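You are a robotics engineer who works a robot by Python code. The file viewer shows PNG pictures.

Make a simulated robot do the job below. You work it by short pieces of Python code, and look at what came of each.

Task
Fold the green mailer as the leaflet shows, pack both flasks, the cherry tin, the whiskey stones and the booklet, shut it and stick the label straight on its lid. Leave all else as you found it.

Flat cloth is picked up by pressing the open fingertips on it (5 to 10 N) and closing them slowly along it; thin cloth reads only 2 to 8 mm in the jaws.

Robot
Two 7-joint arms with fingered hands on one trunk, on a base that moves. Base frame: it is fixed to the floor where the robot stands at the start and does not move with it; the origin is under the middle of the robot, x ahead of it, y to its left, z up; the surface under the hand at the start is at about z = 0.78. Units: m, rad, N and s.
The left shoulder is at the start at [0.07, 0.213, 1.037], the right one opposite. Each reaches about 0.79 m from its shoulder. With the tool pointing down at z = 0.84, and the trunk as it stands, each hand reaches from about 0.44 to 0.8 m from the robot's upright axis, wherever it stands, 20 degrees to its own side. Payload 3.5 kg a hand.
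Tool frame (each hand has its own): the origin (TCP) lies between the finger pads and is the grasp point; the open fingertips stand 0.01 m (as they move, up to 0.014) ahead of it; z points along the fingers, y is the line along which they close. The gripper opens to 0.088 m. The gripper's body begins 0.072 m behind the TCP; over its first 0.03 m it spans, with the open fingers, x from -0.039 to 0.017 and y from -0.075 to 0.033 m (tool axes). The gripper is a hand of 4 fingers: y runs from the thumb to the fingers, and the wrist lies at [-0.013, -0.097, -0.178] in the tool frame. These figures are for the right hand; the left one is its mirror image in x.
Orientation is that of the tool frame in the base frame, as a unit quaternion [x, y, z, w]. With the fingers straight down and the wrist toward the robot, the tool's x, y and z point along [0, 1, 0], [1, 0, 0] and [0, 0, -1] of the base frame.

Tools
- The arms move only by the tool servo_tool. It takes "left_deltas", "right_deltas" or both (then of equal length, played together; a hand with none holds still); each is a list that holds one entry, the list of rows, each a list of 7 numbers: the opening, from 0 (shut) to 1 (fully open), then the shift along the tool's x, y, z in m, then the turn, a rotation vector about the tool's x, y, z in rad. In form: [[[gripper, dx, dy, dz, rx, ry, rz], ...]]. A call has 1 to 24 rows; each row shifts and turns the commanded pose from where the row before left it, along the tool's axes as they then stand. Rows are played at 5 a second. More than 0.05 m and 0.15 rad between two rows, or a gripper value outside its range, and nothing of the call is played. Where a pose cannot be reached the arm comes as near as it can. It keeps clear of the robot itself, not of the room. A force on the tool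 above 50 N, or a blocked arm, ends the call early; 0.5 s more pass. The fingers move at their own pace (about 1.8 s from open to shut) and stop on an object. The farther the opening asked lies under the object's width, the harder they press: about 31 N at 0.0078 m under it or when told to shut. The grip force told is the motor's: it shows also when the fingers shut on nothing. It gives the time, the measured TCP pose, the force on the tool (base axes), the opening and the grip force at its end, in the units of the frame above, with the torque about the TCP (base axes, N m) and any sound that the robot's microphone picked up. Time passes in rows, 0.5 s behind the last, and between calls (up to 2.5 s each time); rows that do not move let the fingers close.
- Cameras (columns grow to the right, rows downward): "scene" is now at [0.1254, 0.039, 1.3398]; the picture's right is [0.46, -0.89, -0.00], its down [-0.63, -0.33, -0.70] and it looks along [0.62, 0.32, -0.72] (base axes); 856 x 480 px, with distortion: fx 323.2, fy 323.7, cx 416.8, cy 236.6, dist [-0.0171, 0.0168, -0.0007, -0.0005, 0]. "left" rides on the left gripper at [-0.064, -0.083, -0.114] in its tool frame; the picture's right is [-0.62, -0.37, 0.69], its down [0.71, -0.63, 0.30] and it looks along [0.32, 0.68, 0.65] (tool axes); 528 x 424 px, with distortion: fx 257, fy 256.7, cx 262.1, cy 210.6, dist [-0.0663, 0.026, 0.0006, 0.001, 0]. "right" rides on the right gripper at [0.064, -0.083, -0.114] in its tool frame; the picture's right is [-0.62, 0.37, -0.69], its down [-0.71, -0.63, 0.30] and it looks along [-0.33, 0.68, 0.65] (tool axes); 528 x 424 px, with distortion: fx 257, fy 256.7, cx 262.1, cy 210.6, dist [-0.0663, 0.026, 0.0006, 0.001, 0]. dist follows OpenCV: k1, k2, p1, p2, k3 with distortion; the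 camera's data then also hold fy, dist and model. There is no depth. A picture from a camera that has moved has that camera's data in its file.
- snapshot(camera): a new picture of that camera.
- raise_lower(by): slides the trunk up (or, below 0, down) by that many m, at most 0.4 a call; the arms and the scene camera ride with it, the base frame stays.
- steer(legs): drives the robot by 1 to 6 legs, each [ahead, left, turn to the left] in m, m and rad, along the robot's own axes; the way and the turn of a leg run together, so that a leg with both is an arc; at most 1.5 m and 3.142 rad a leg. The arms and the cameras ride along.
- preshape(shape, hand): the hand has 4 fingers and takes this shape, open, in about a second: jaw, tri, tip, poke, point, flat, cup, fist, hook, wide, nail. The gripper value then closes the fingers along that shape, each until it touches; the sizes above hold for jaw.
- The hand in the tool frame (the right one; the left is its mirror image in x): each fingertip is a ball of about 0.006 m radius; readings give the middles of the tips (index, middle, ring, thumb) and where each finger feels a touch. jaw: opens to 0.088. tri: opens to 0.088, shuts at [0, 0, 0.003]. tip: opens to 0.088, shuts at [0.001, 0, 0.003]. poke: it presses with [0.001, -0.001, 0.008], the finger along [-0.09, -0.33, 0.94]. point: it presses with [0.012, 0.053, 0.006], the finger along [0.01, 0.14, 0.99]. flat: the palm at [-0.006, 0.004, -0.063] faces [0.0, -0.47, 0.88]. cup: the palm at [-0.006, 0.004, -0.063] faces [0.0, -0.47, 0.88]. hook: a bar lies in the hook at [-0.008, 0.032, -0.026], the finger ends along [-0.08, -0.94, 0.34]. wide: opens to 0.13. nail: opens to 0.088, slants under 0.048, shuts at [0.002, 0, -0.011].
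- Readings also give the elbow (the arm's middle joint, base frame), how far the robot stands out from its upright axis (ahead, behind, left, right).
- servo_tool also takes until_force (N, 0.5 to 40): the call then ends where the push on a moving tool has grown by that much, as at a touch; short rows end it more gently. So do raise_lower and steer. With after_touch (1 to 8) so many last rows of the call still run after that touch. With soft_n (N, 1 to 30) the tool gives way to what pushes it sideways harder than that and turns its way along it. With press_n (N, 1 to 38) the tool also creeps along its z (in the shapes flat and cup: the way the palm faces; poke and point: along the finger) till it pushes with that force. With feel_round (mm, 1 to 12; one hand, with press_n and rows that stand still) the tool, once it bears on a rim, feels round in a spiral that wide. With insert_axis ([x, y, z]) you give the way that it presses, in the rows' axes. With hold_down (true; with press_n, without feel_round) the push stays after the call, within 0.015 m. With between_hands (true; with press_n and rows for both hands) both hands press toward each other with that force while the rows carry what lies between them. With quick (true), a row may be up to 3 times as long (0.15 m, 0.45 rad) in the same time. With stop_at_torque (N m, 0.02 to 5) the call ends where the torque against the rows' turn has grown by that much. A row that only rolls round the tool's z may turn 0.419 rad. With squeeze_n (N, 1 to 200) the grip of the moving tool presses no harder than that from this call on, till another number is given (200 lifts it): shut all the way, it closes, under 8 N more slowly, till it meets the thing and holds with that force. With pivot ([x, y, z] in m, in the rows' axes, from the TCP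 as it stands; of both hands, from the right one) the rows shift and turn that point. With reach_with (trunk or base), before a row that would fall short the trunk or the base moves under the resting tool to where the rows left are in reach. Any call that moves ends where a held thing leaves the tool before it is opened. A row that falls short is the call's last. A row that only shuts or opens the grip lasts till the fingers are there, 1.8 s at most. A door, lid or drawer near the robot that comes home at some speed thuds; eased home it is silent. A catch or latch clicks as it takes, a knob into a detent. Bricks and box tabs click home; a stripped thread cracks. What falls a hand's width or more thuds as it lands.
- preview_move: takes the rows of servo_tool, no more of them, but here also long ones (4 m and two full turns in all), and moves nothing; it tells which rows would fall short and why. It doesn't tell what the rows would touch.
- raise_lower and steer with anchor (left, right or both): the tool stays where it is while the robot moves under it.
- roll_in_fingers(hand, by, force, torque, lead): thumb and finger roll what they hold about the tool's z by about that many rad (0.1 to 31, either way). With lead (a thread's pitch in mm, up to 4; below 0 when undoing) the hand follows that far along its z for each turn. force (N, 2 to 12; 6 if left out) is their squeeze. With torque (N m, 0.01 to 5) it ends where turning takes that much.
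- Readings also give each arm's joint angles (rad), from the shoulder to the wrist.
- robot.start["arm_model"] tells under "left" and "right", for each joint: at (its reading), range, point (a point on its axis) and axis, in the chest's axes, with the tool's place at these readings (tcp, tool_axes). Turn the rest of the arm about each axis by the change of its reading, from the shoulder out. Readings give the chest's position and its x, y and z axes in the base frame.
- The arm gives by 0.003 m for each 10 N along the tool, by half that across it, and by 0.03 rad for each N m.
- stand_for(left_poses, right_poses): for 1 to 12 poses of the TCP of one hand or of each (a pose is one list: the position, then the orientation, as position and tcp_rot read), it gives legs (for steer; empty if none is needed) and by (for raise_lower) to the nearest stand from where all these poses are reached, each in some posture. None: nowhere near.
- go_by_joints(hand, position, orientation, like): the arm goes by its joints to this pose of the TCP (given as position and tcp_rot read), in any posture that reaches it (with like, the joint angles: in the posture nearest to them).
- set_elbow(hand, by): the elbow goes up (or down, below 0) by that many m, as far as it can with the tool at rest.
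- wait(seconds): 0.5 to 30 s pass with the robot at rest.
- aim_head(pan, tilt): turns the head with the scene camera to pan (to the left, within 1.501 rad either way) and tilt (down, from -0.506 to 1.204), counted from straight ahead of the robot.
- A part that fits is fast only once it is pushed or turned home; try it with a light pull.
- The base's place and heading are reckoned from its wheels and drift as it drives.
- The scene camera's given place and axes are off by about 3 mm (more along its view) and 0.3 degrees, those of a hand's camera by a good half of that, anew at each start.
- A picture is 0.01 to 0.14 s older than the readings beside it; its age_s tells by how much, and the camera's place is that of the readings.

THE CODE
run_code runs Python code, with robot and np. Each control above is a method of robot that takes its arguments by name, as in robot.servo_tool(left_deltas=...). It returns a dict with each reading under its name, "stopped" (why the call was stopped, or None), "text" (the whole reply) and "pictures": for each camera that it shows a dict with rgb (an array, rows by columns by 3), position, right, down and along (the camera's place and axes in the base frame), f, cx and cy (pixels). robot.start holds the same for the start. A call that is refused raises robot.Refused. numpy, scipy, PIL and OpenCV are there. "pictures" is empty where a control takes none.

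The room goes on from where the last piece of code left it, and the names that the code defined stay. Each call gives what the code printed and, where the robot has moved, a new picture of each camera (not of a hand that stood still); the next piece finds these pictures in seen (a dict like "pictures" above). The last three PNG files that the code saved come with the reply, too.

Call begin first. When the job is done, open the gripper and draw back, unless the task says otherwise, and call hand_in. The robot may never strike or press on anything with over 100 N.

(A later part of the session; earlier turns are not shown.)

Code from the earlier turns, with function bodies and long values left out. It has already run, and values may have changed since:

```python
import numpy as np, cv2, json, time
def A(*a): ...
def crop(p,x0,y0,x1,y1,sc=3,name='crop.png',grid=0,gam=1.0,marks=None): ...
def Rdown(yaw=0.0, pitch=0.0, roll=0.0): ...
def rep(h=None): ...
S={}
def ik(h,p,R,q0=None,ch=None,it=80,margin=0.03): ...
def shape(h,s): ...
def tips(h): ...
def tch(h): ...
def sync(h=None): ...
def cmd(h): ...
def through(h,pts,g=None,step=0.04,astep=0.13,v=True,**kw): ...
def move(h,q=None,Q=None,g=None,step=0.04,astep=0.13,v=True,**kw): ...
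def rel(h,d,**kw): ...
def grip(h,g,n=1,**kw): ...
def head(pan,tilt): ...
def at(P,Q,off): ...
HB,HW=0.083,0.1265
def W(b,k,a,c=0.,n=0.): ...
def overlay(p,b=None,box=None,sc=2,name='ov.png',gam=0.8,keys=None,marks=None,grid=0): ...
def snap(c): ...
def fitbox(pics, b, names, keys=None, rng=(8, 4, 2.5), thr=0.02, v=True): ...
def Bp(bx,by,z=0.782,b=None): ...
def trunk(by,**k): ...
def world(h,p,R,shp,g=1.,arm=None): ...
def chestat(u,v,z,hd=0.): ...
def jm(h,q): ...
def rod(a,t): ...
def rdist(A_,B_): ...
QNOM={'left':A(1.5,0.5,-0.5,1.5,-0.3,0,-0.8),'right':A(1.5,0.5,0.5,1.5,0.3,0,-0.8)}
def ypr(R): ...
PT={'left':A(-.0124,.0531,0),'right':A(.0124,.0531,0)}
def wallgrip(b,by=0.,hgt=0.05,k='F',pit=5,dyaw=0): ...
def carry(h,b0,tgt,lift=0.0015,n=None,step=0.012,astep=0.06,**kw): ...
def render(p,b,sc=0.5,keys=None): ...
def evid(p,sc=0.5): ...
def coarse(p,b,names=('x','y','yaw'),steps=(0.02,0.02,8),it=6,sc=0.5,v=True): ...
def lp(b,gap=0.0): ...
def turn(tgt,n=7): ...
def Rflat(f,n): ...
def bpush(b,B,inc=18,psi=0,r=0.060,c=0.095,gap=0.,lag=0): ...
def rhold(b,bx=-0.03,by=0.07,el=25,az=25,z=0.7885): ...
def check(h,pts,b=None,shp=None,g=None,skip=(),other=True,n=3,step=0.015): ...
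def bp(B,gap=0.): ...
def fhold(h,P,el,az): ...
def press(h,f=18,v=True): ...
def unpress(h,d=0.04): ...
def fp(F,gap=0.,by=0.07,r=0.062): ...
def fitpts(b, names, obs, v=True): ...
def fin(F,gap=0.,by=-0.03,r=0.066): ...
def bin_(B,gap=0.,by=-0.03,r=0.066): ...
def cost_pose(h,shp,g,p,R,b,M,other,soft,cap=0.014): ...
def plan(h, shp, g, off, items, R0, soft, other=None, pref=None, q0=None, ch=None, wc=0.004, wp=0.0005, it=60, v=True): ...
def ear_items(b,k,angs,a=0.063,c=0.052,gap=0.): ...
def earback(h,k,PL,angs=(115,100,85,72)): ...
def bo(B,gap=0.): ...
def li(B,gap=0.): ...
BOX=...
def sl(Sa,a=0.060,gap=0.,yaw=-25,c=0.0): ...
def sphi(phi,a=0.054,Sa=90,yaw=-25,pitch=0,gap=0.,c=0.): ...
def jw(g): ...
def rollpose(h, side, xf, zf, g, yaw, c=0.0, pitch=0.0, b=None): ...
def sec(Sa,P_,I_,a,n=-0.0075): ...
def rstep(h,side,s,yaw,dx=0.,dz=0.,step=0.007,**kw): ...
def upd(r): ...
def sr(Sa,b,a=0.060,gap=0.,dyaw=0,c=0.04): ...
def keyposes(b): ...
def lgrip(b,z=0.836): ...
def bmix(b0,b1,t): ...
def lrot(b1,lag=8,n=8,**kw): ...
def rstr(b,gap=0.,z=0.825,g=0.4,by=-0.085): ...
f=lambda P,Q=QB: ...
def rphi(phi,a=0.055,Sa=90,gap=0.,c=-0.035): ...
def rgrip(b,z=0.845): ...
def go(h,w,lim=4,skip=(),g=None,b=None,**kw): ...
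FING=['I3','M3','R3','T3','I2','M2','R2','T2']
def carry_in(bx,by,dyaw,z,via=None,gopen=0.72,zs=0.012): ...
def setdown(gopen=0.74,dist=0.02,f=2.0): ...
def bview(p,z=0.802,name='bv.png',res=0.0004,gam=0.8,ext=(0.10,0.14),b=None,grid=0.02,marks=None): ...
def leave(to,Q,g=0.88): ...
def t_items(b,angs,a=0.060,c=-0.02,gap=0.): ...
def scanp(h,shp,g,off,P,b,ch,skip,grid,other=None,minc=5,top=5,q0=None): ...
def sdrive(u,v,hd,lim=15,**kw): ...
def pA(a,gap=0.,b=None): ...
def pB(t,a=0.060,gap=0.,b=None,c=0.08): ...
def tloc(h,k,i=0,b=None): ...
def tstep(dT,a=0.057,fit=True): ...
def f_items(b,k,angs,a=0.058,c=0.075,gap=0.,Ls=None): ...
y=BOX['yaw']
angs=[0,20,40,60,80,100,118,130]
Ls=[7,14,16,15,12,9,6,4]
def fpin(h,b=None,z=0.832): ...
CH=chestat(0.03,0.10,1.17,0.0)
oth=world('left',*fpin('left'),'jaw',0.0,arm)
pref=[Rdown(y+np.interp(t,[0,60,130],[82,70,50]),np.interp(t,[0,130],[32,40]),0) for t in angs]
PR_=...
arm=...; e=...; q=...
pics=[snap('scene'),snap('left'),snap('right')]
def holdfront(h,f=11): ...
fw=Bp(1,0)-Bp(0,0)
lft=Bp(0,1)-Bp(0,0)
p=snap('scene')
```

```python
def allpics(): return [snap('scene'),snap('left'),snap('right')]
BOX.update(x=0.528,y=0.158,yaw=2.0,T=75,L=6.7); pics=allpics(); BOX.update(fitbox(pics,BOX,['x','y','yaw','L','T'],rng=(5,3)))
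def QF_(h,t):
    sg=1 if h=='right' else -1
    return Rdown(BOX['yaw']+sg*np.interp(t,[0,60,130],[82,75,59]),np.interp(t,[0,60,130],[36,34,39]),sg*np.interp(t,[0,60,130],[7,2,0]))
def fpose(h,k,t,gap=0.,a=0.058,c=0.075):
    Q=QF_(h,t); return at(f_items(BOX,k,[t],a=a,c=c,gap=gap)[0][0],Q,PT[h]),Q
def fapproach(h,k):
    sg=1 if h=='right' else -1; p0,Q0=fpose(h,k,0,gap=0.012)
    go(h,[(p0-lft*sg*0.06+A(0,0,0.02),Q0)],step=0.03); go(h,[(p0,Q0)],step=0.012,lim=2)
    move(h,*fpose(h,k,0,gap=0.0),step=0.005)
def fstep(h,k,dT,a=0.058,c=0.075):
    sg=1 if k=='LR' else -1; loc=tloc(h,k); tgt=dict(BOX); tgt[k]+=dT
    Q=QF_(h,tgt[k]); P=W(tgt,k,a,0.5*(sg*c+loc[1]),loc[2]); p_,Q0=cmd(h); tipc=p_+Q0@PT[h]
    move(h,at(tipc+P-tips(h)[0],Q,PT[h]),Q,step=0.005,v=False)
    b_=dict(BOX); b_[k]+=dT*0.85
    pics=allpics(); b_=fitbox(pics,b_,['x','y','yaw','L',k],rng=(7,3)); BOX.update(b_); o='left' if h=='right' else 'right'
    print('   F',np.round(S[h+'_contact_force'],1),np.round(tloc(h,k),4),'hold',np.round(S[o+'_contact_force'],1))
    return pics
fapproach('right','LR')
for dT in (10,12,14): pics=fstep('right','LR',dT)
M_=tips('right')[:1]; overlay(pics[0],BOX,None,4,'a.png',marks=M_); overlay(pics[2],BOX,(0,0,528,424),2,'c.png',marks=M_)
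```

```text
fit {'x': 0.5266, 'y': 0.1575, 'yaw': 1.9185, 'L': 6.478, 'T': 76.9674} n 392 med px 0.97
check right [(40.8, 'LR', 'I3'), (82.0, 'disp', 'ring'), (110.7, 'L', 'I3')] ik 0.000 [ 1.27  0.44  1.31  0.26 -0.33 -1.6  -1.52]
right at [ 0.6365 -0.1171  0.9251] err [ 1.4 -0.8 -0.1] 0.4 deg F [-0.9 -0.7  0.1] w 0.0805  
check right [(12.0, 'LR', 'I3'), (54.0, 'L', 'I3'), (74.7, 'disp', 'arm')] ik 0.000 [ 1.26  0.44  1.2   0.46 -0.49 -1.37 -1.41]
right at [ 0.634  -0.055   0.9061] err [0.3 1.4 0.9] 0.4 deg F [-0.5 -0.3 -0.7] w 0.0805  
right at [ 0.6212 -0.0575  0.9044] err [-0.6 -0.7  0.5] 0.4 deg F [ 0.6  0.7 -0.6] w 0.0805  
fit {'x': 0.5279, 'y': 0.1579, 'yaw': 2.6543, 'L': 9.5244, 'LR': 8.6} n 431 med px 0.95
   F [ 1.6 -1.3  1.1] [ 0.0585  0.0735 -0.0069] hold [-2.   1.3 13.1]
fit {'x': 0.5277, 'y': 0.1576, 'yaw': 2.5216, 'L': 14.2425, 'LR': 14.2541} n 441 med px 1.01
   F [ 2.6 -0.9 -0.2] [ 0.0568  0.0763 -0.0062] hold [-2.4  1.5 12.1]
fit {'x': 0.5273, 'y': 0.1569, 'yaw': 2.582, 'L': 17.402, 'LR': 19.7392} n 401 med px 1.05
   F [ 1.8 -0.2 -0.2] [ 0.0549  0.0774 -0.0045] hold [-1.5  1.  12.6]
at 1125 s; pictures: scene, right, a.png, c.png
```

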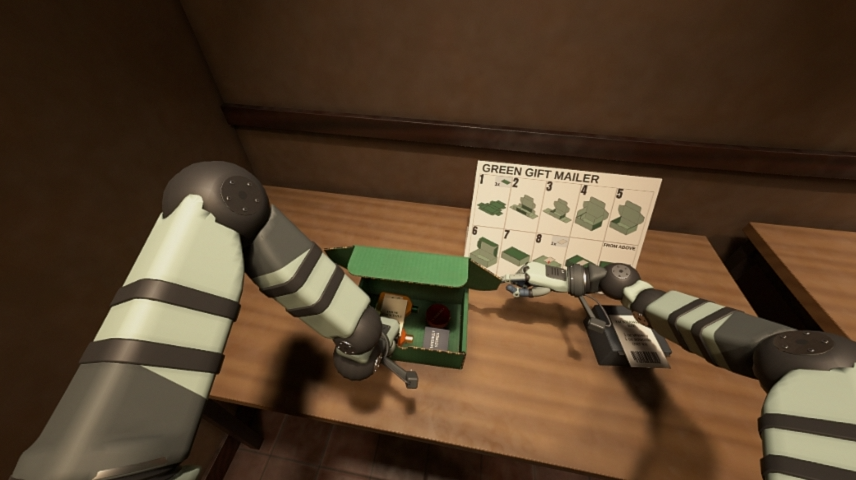

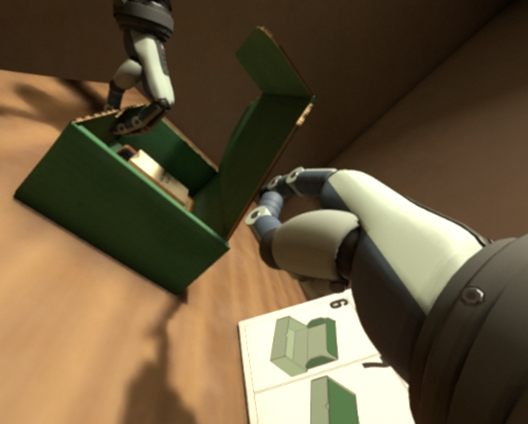

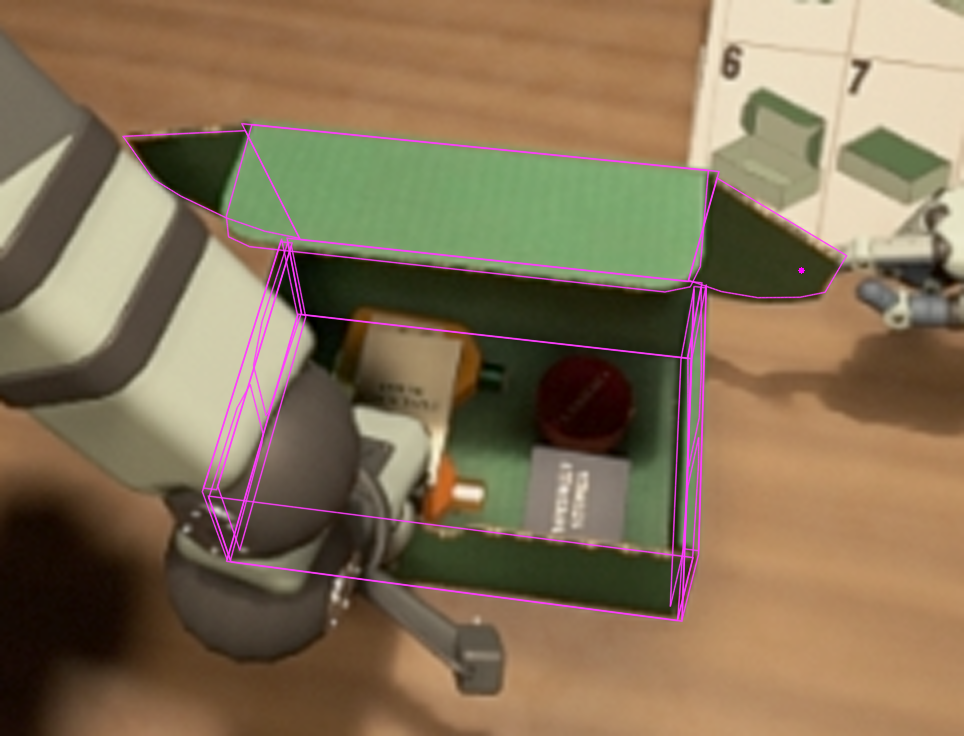

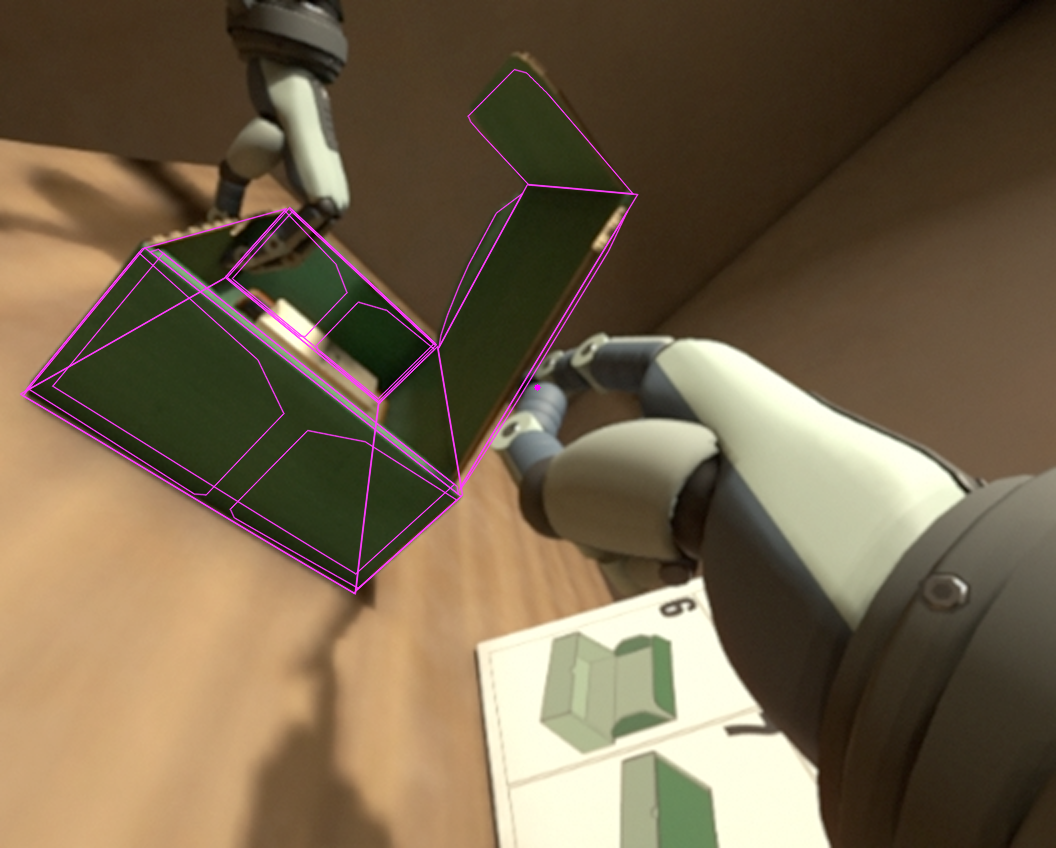

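```python
def farc(h,k,ts,Lref,a=0.060,c=0.073):
    for t in ts:
        b_=dict(BOX); b_['L']=Lref; Q=QF_(h,t); P=f_items(b_,k,[t],a=a,c=c)[0][0]
        move(h,at(P,Q,PT[h]),Q,step=0.005,v=False)
        b_=dict(BOX); best=None
        for th_ in np.arange(0,140,1.0):
            b_[k]=th_; lo=tloc(h,k,b=b_)
            if lo[0]>0.02 and (best is None or abs(lo[2]+0.0068)<best[0]): best=(abs(lo[2]+0.0068),th_)
        b_[k]=best[1]; pics=allpics(); b_=fitbox(pics,b_,['x','y','yaw','L',k],rng=(7,3)); BOX.update(b_); o='left' if h=='right' else 'right'
        print('   F',np.round(S[h+'_contact_force'],1),np.round(tloc(h,k),4),'hold',np.round(S[o+'_contact_force'],1))
    return pics
pics=farc('right','LR',(35,48,62,76),17)
M_=tips('right')[:1]; overlay(pics[0],BOX,None,4,'a.png',marks=M_); overlay(pics[2],BOX,(0,0,528,424),2,'c.png',marks=M_)
```

```text
fit {'x': 0.5279, 'y': 0.1569, 'yaw': 2.7182, 'L': 21.3925, 'LR': 28.0901} n 408 med px 1.04
   F [ 2.8 -0.6  0.8] [ 0.0583  0.0777 -0.0061] hold [-2.   1.6 11.7]
fit {'x': 0.5274, 'y': 0.1581, 'yaw': 2.4876, 'L': 21.5892, 'LR': 40.495} n 412 med px 0.95
   F [ 1.4 -0.4  0.7] [ 0.0567  0.0777 -0.0066] hold [-2.5  1.6 11.6]
fit {'x': 0.5276, 'y': 0.1576, 'yaw': 2.4736, 'L': 20.7725, 'LR': 59.1036} n 415 med px 0.94
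   F [ 1.9 -2.1  0.4] [ 0.0548  0.0762 -0.0087] hold [-2.5  1.6 12.2]
fit {'x': 0.5266, 'y': 0.1565, 'yaw': 2.1656, 'L': 17.1614, 'LR': 74.7904} n 395 med px 0.89
   F [ 1.6 -1.9 -0.5] [ 0.0587  0.0738 -0.007 ] hold [-2.2  2.3 11.9]
at 1130 s; pictures: scene, right, a.png, c.png
```

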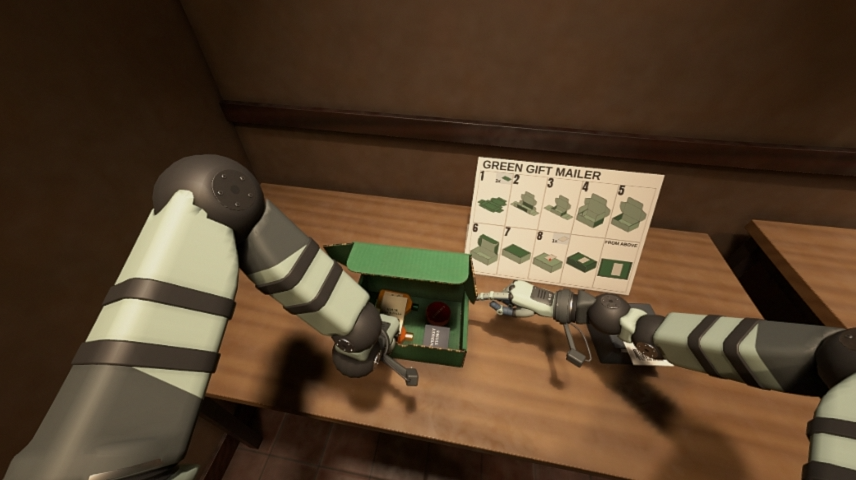

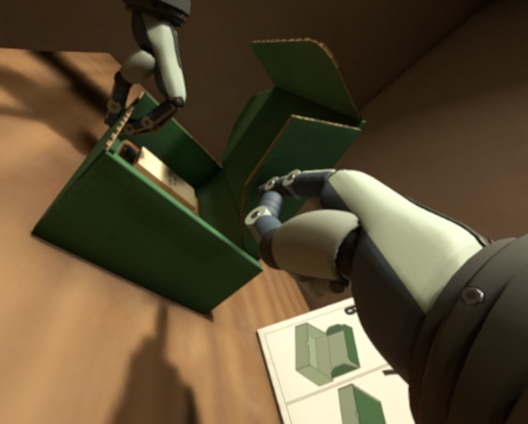

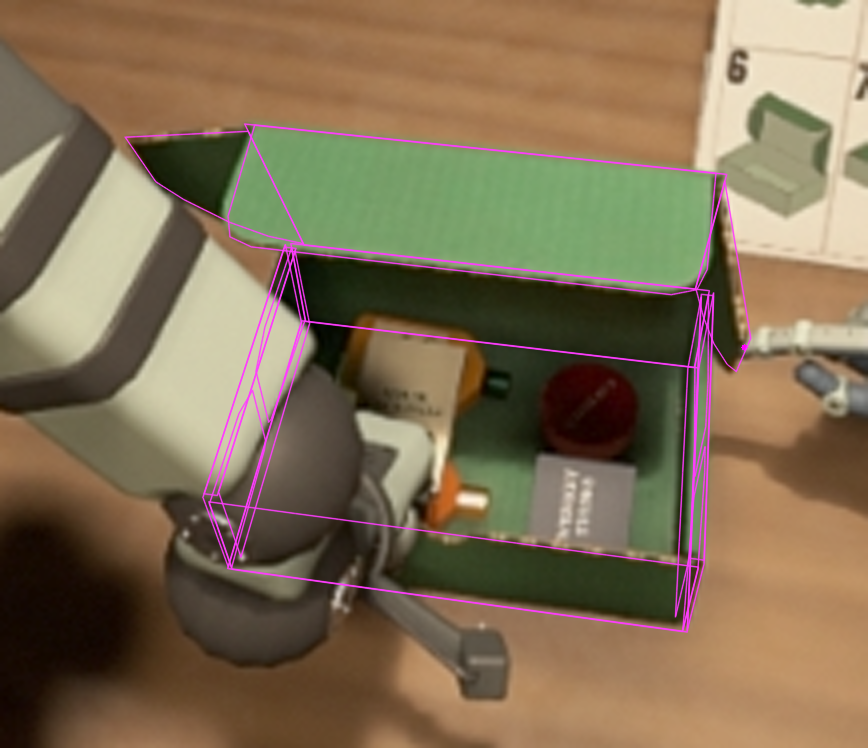

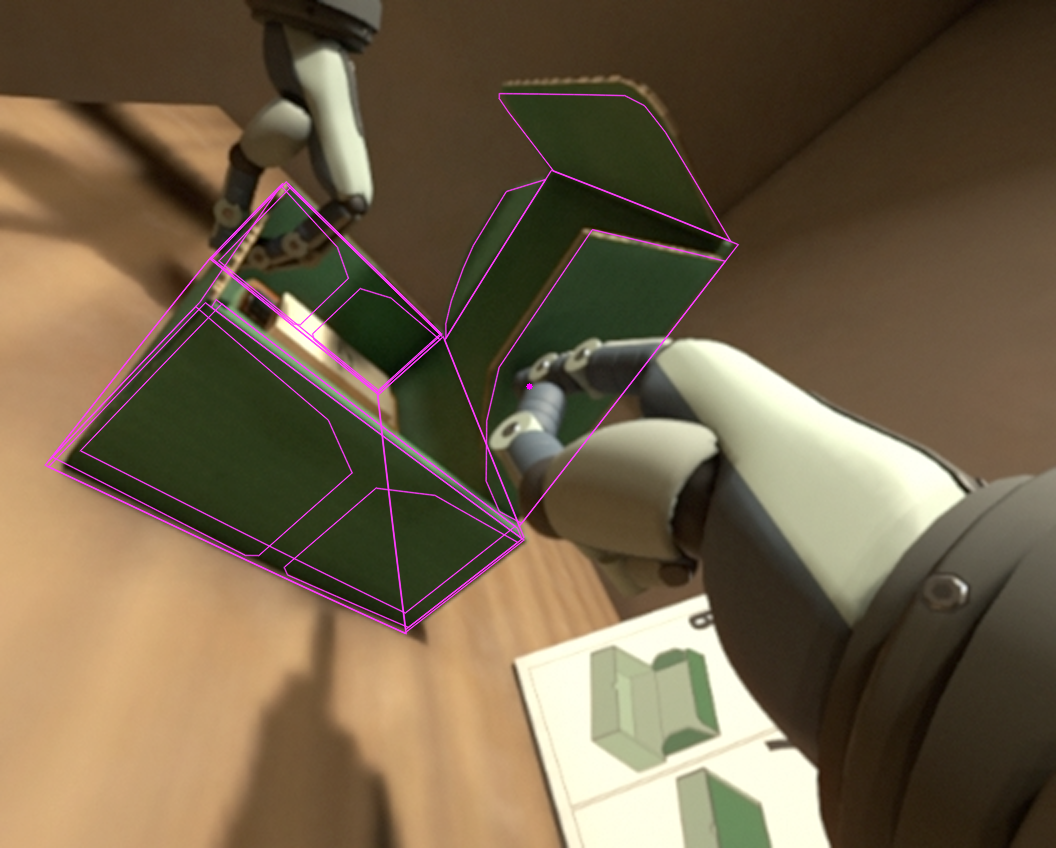

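```python
pics=farc('right','LR',(90,),13); pics=farc('right','LR',(103,),9); pics=farc('right','LR',(114,),5); pics=farc('right','LR',(123,),2)
M_=tips('right')[:1]; overlay(pics[0],BOX,None,4,'a.png',marks=M_); overlay(pics[2],BOX,(0,0,528,424),2,'c.png',marks=M_)
```

```text
fit {'x': 0.527, 'y': 0.1573, 'yaw': 2.2711, 'L': 13.713, 'LR': 88.7901} n 391 med px 0.93
   F [ 0.4 -1.9  0.1] [ 0.0613  0.0754 -0.0072] hold [-1.3  1.2 11.3]
fit {'x': 0.5268, 'y': 0.1565, 'yaw': 2.24, 'L': 9.6469, 'LR': 102.5703} n 383 med px 0.92
   F [-0.4 -1.7  0.5] [ 0.0601  0.0751 -0.007 ] hold [-1.4  2.1 12.2]
fit {'x': 0.5277, 'y': 0.1573, 'yaw': 2.6975, 'L': 6.405, 'LR': 109.7101} n 379 med px 0.93
   F [ 0.4 -1.2  0. ] [ 0.06    0.0739 -0.0052] hold [-1.8  2.4 12.2]
fit {'x': 0.5272, 'y': 0.1579, 'yaw': 2.1448, 'L': 3.4263, 'LR': 121.2656} n 372 med px 1.09
   F [-1.  -2.1 -0.5] [ 0.0574  0.0732 -0.0072] hold [-2.3  1.7 11.6]
at 1134 s; pictures: scene, right, a.png, c.png
```

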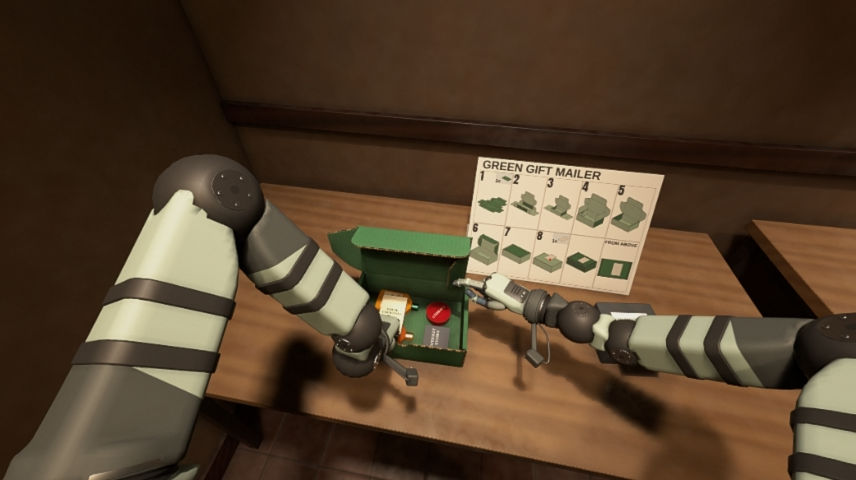

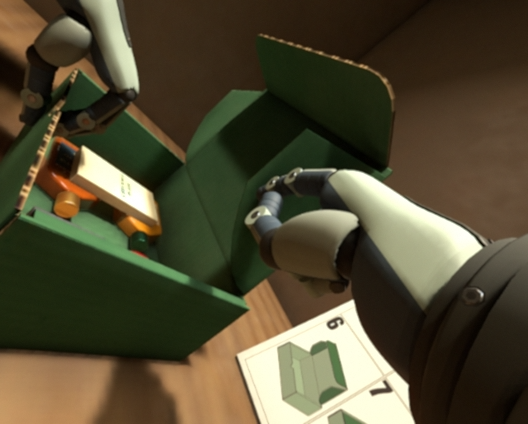

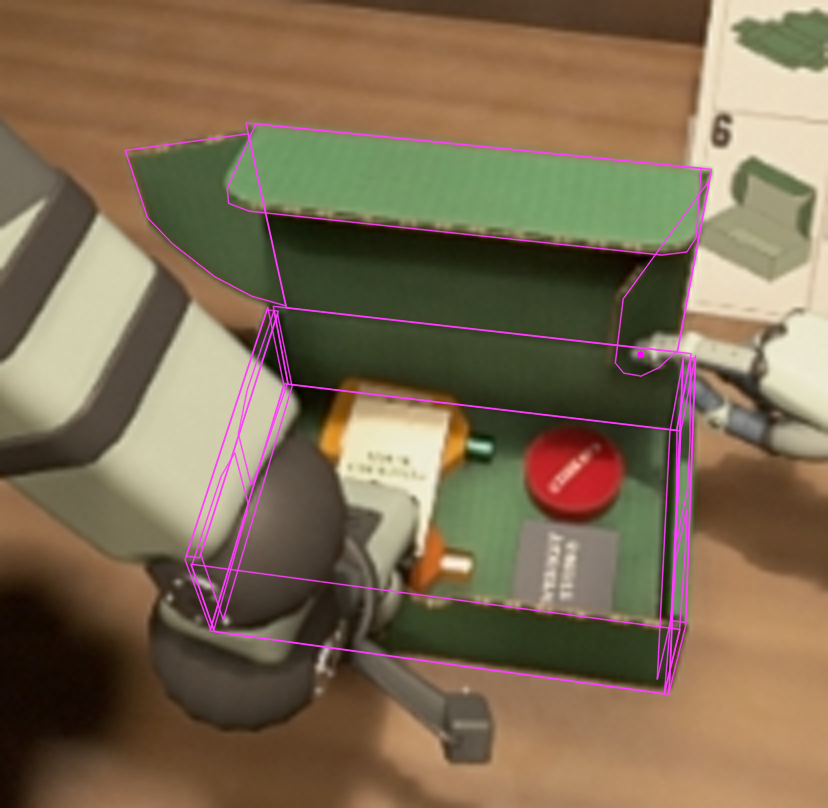

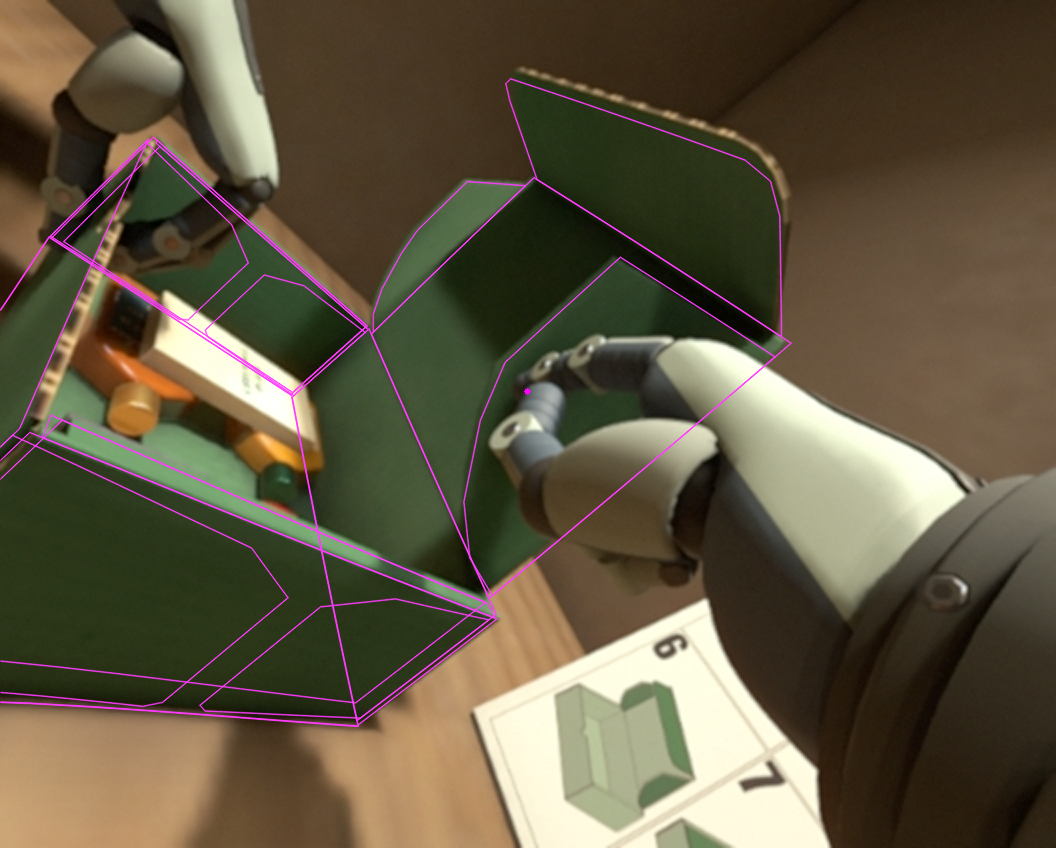

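```python
def fback(h,k,Lref=(2,4,6,7),ts=(115,102,88,72)):
    w=[]
    for t,L_ in zip(ts,Lref):
        b_=dict(BOX); b_['L']=L_; Q=QF_(h,t); w.append((at(f_items(b_,k,[t],a=0.060,c=0.073)[0][0],Q,PT[h]),Q))
    through(h,w,step=0.008)
    b_=dict(BOX); b_[k]=88; b_['L']=7; pics=allpics(); BOX.update(fitbox(pics,b_,['x','y','yaw','L','T',k],rng=(7,3))); return pics
pics=farc('right','LR',(128,),1)
pics=fback('right','LR')
M_=tips('right')[:1]; overlay(pics[0],BOX,(400,220,520,330),8,'a.png',marks=M_); crop(pics[0],400,220,520,330,8,'b.png',gam=0.7); overlay(pics[2],BOX,(0,0,528,424),2,'c.png',marks=M_)
```

```text
fit {'x': 0.5275, 'y': 0.1587, 'yaw': 2.1545, 'L': 2.4464, 'LR': 126.4627} n 350 med px 1.14
   F [-0.6 -1.6 -0.8] [ 0.0579  0.0732 -0.0074] hold [-1.6  1.5 11.4]
right at [ 0.553  -0.0268  0.8968] err [ 0.  -0.3  0.5] 0.4 deg F [-0.  -0.1  0.2] w 0.0808  
fit {'x': 0.5269, 'y': 0.1554, 'yaw': 2.5863, 'L': 6.6285, 'T': 72.7112, 'LR': 87.8423} n 447 med px 0.90
at 1137 s; pictures: scene, right, a.png, b.png, c.png
```

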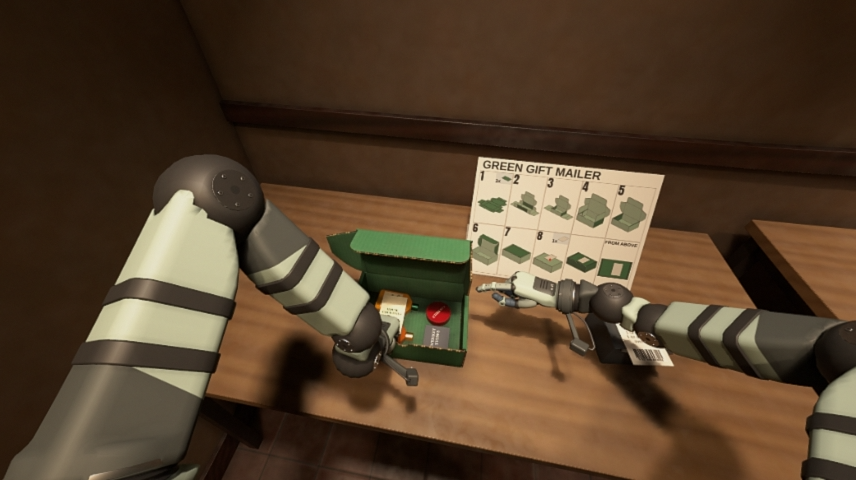

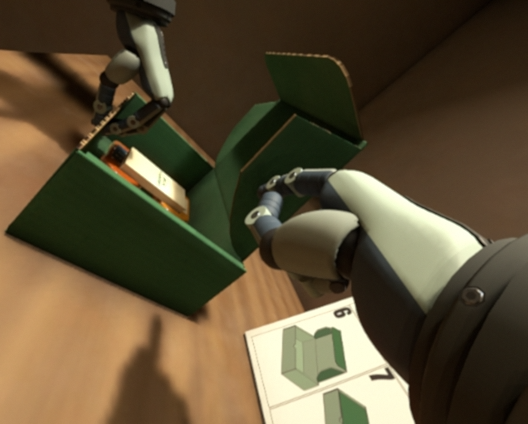

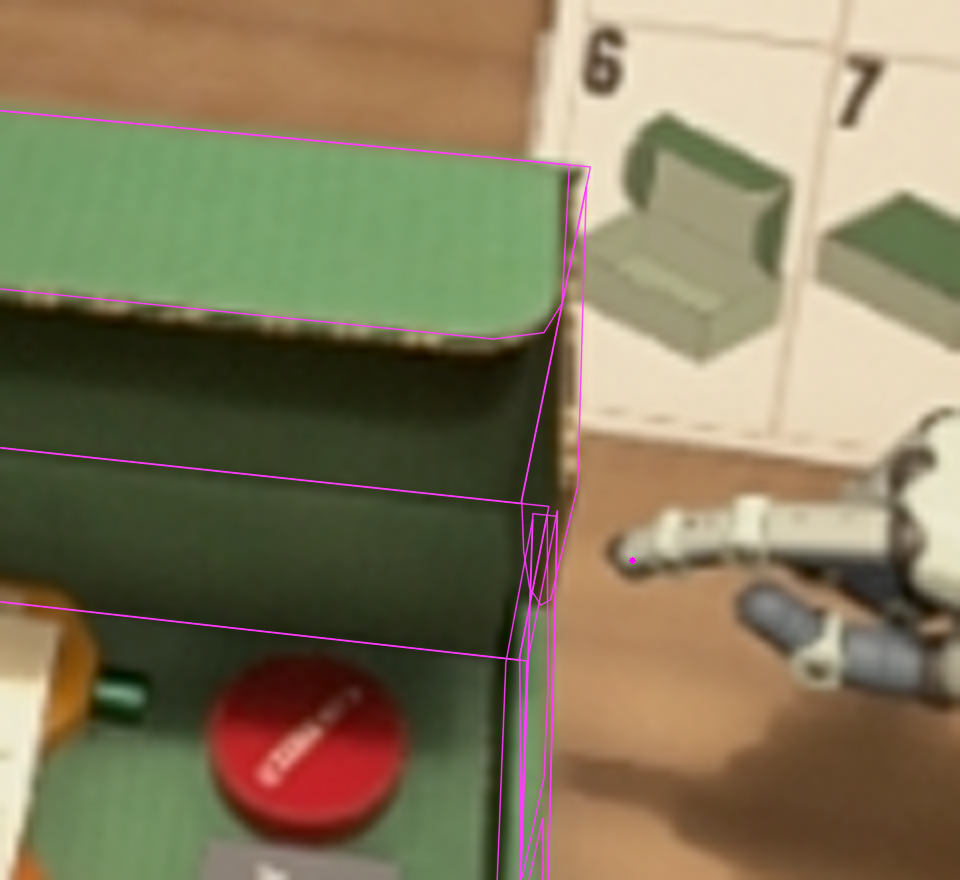

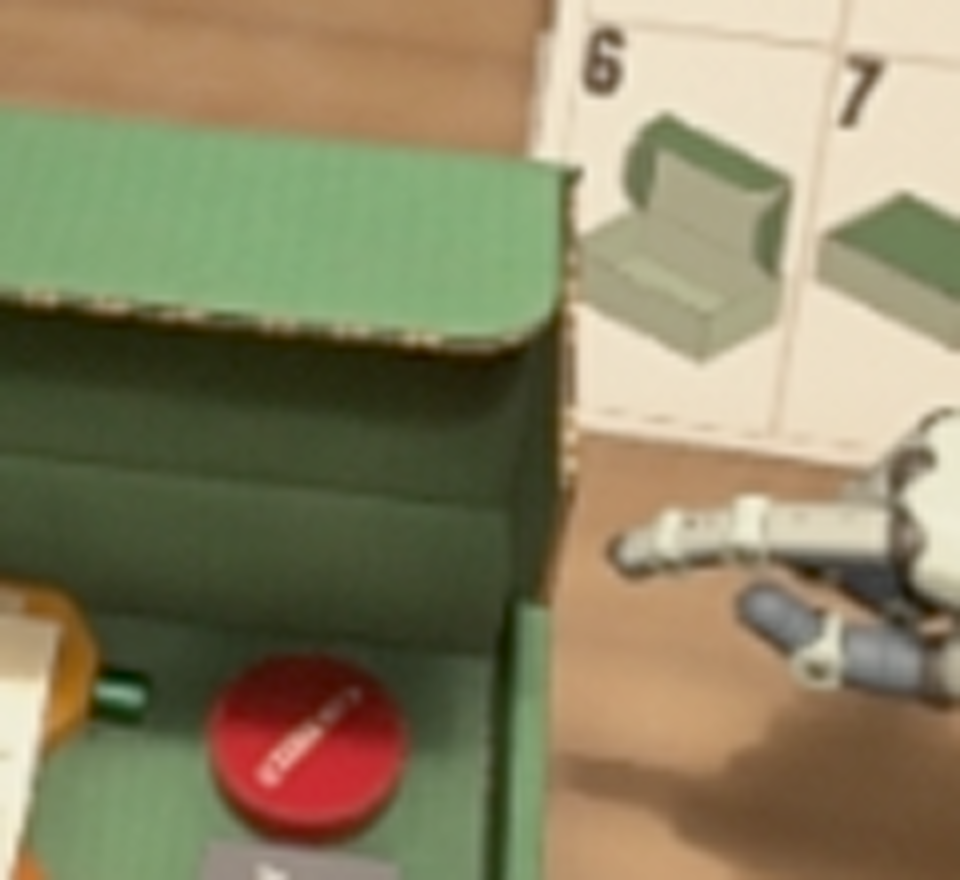

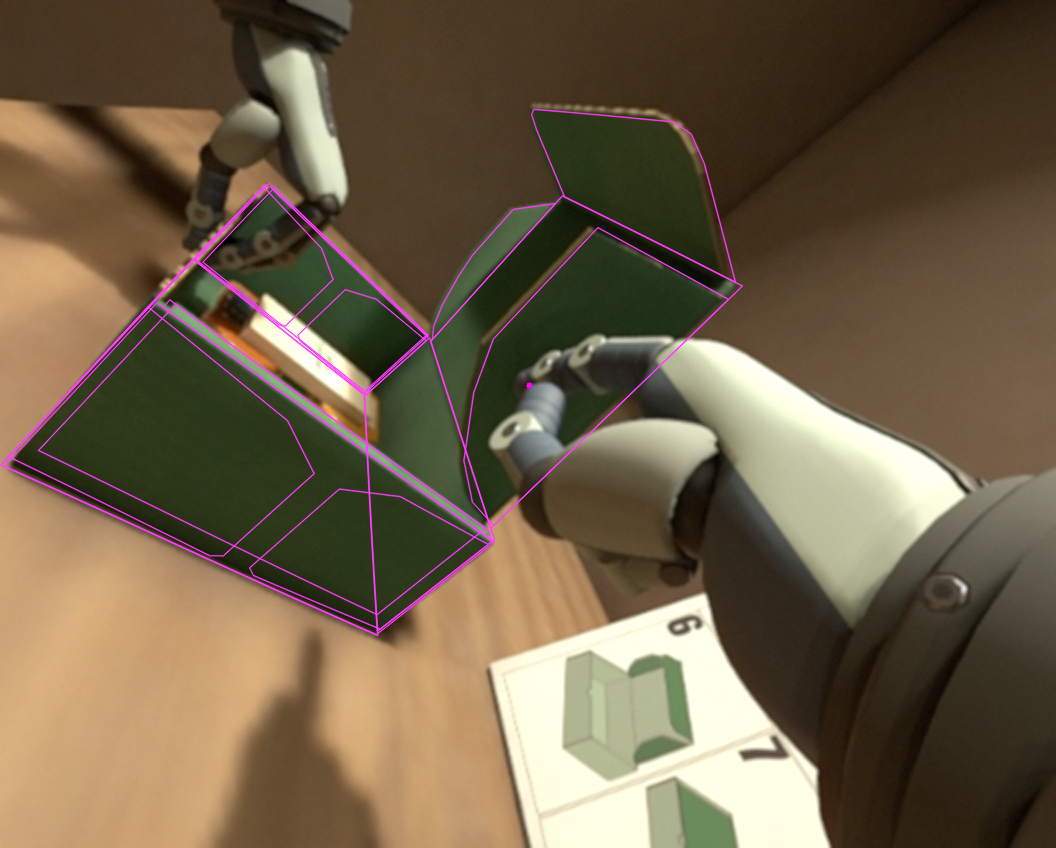

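```python
def fpush(h,k,ts,Ls):
    w=[]
    for t,L_ in zip(ts,Ls):
        b_=dict(BOX); b_['L']=L_; Q=QF_(h,t); w.append((at(f_items(b_,k,[t],a=0.060,c=0.073)[0][0],Q,PT[h]),Q))
    through(h,w,step=0.007)
fpush('right','LR',(88,102,115,125),(7,6,3,1)); BOX.update(L=2,LR=123)
pics=farc('right','LR',(134,),0)
pics=fback('right','LR')
M_=tips('right')[:1]; overlay(pics[0],BOX,(400,220,520,330),8,'a.png',marks=M_); crop(pics[0],400,220,520,330,8,'b.png',gam=0.7)
```

```text
right at [0.5523 0.0241 0.9017] err [ 0.5 -3.   1.7] 0.2 deg F [-0.7 -1.4 -0.4] w 0.0808 T {'I': [0.5667, 0.0701, 0.9329]} 
fit {'x': 0.5281, 'y': 0.1571, 'yaw': 2.5635, 'L': 3.4714, 'LR': 134.6891} n 361 med px 0.86
   F [-0.9 -3.5 -0.3] [ 0.0562  0.0784 -0.0071] hold [-2.5  2.  10.7]
right at [ 0.5542 -0.0283  0.897 ] err [-0.7 -0.3  0.7] 0.4 deg F [0.6 0.3 0.6] w 0.0808  
fit {'x': 0.528, 'y': 0.1573, 'yaw': 2.509, 'L': 6.9835, 'T': 72.4361, 'LR': 87.4259} n 430 med px 0.83
at 1143 s; pictures: scene, a.png, b.png
```

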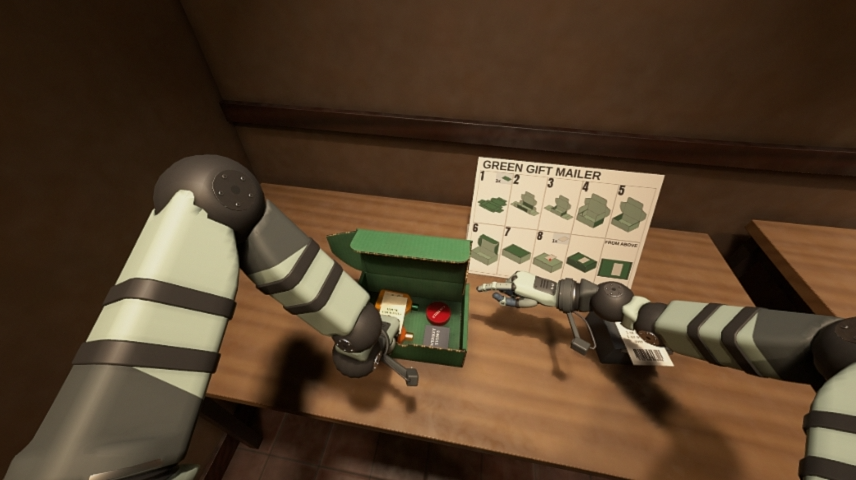

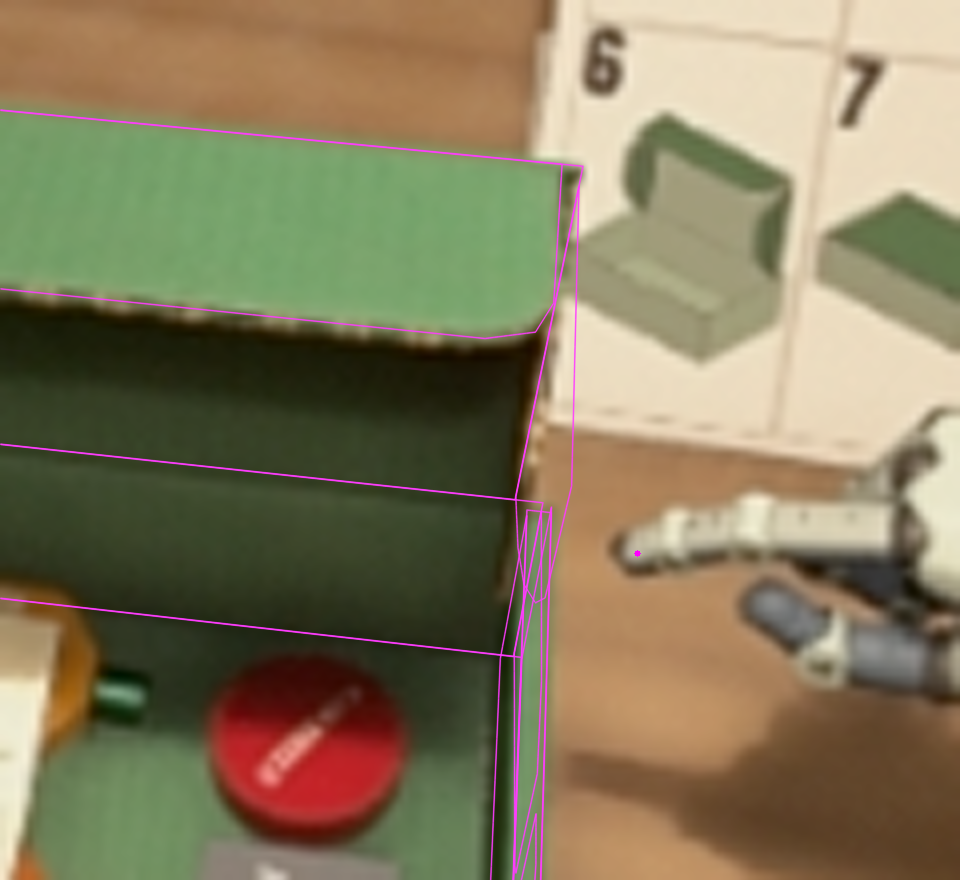

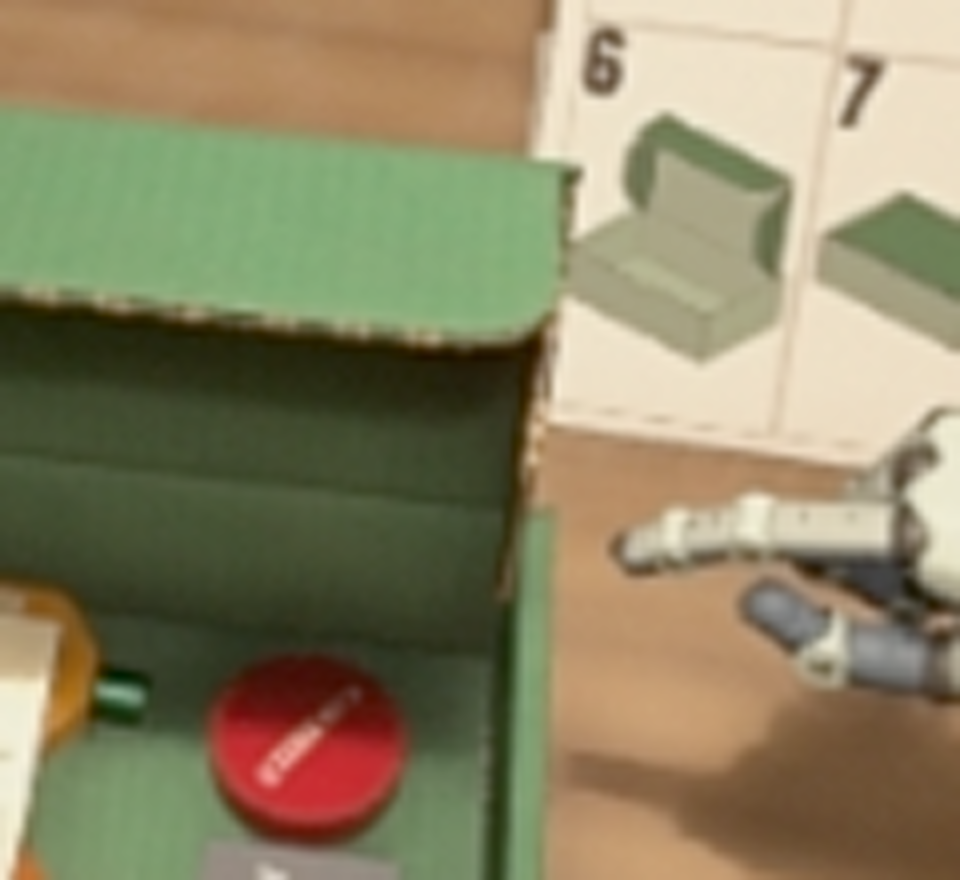

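```python
BOX['LR']=93.5
p_,Q=cmd('right'); go('right',[(p_-lft*0.05-fw*0.02+A(0,0,0.01),Q),(A(0.42,-0.08,0.96),Rdown(50,10))],step=0.03)
def letgo(h):
    for i in range(8):
        if S[h+'_contact_force'][2]<2: break
        rel(h,[0,0,0.002],step=0.002,v=False)
    grip(h,0.4,n=3); sync(h); rel(h,[0,0,0.065],step=0.015)
letgo('left')
go('left',[(A(0.41,0.30,0.93),Rdown(-35,10))],step=0.03)
shape('right','jaw'); shape('left','point'); sync()
pics=allpics(); BOX.update(fitbox(pics,BOX,['x','y','yaw','L','T']))
for (u,v,hd,z) in [(0.025,0.22,0,1.19),(0.025,0.2,0.1,1.19),(0.03,0.2,0.2,1.19),(0.04,0.2,0.1,1.19),(0.04,0.16,0.2,1.19),(0.06,0.2,0.1,1.19)]:
    ch=chestat(u,v,z,hd); o=[]
    for h,p_,Q in [('right',*fpin('right'))]+[('left',*fpose('left','LL',t,gap=g_)) for t,g_ in ((0,0.012),(40,0),(90,0),(130,0))]:
        q,e,an,arm=ik(h,p_,Q,QNOM[h],ch,it=50); o.append(('X%.0f'%((e+.1*an)*1000) if e+.1*an>0.002 else '%.2f/%d'%jm(h,q))+' e%.2f'%arm[3][1])
    print(u,v,hd,z,o)
```

```text
check right [(34.2, 'LR', 'I3'), (63.2, 'L', 'I3'), (66.4, 'SR', 'I3')] ik 0.000 [ 2.65  0.78  0.05  2.46 -0.08  0.2  -1.31]
right at [ 0.4178 -0.0816  0.961 ] err [-2.2 -1.6  1. ] 0.1 deg F [0.8 0.4 0.3] w 0.0808  
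left at [0.4445 0.1837 0.8949] err [-1.9  0.7  1.1] 0.2 deg F [-0.2 -0.3 -0.2] w 0.0361  
check left [(34.8, 'F', 'I3'), (48.8, 'IL', 'R3'), (51.3, 'SL', 'R3')] ik 0.000 [ 2.67  1.27  0.08  2.39  0.27  0.23 -1.49]
left at [0.409  0.3004 0.9308] err [-1.   0.4  0.8] 0.4 deg F [-0.1 -0.5 -0.1] w 0.0361  
fit {'x': 0.5272, 'y': 0.1586, 'yaw': 2.3518, 'L': 6.2729, 'T': 74.5153} n 586 med px 0.92
0.025 0.22 0 1.19 ['0.38/4 e-0.05', '0.29/4 e0.52', '0.22/5 e0.57', '0.29/5 e0.55', '0.32/5 e0.53']
0.025 0.2 0.1 1.19 ['0.34/4 e-0.04', 'X8 e0.47', '0.22/5 e0.56', '0.31/5 e0.55', '0.35/5 e0.53']
0.03 0.2 0.2 1.19 ['0.25/4 e-0.02', 'X22 e0.47', '0.27/5 e0.55', '0.33/5 e0.55', '0.39/5 e0.53']
0.04 0.2 0.1 1.19 ['0.30/4 e-0.03', '0.19/4 e0.50', '0.22/5 e0.56', '0.30/5 e0.55', '0.33/5 e0.53']
0.04 0.16 0.2 1.19 ['0.25/5 e-0.00', 'X23 e0.45', '0.26/5 e0.53', '0.29/5 e0.53', '0.34/5 e0.51']
0.06 0.2 0.1 1.19 ['0.24/4 e-0.01', '0.37/4 e0.53', '0.22/5 e0.57', '0.29/5 e0.55', '0.32/5 e0.54']
at 1154 s; pictures: scene, right, left
```

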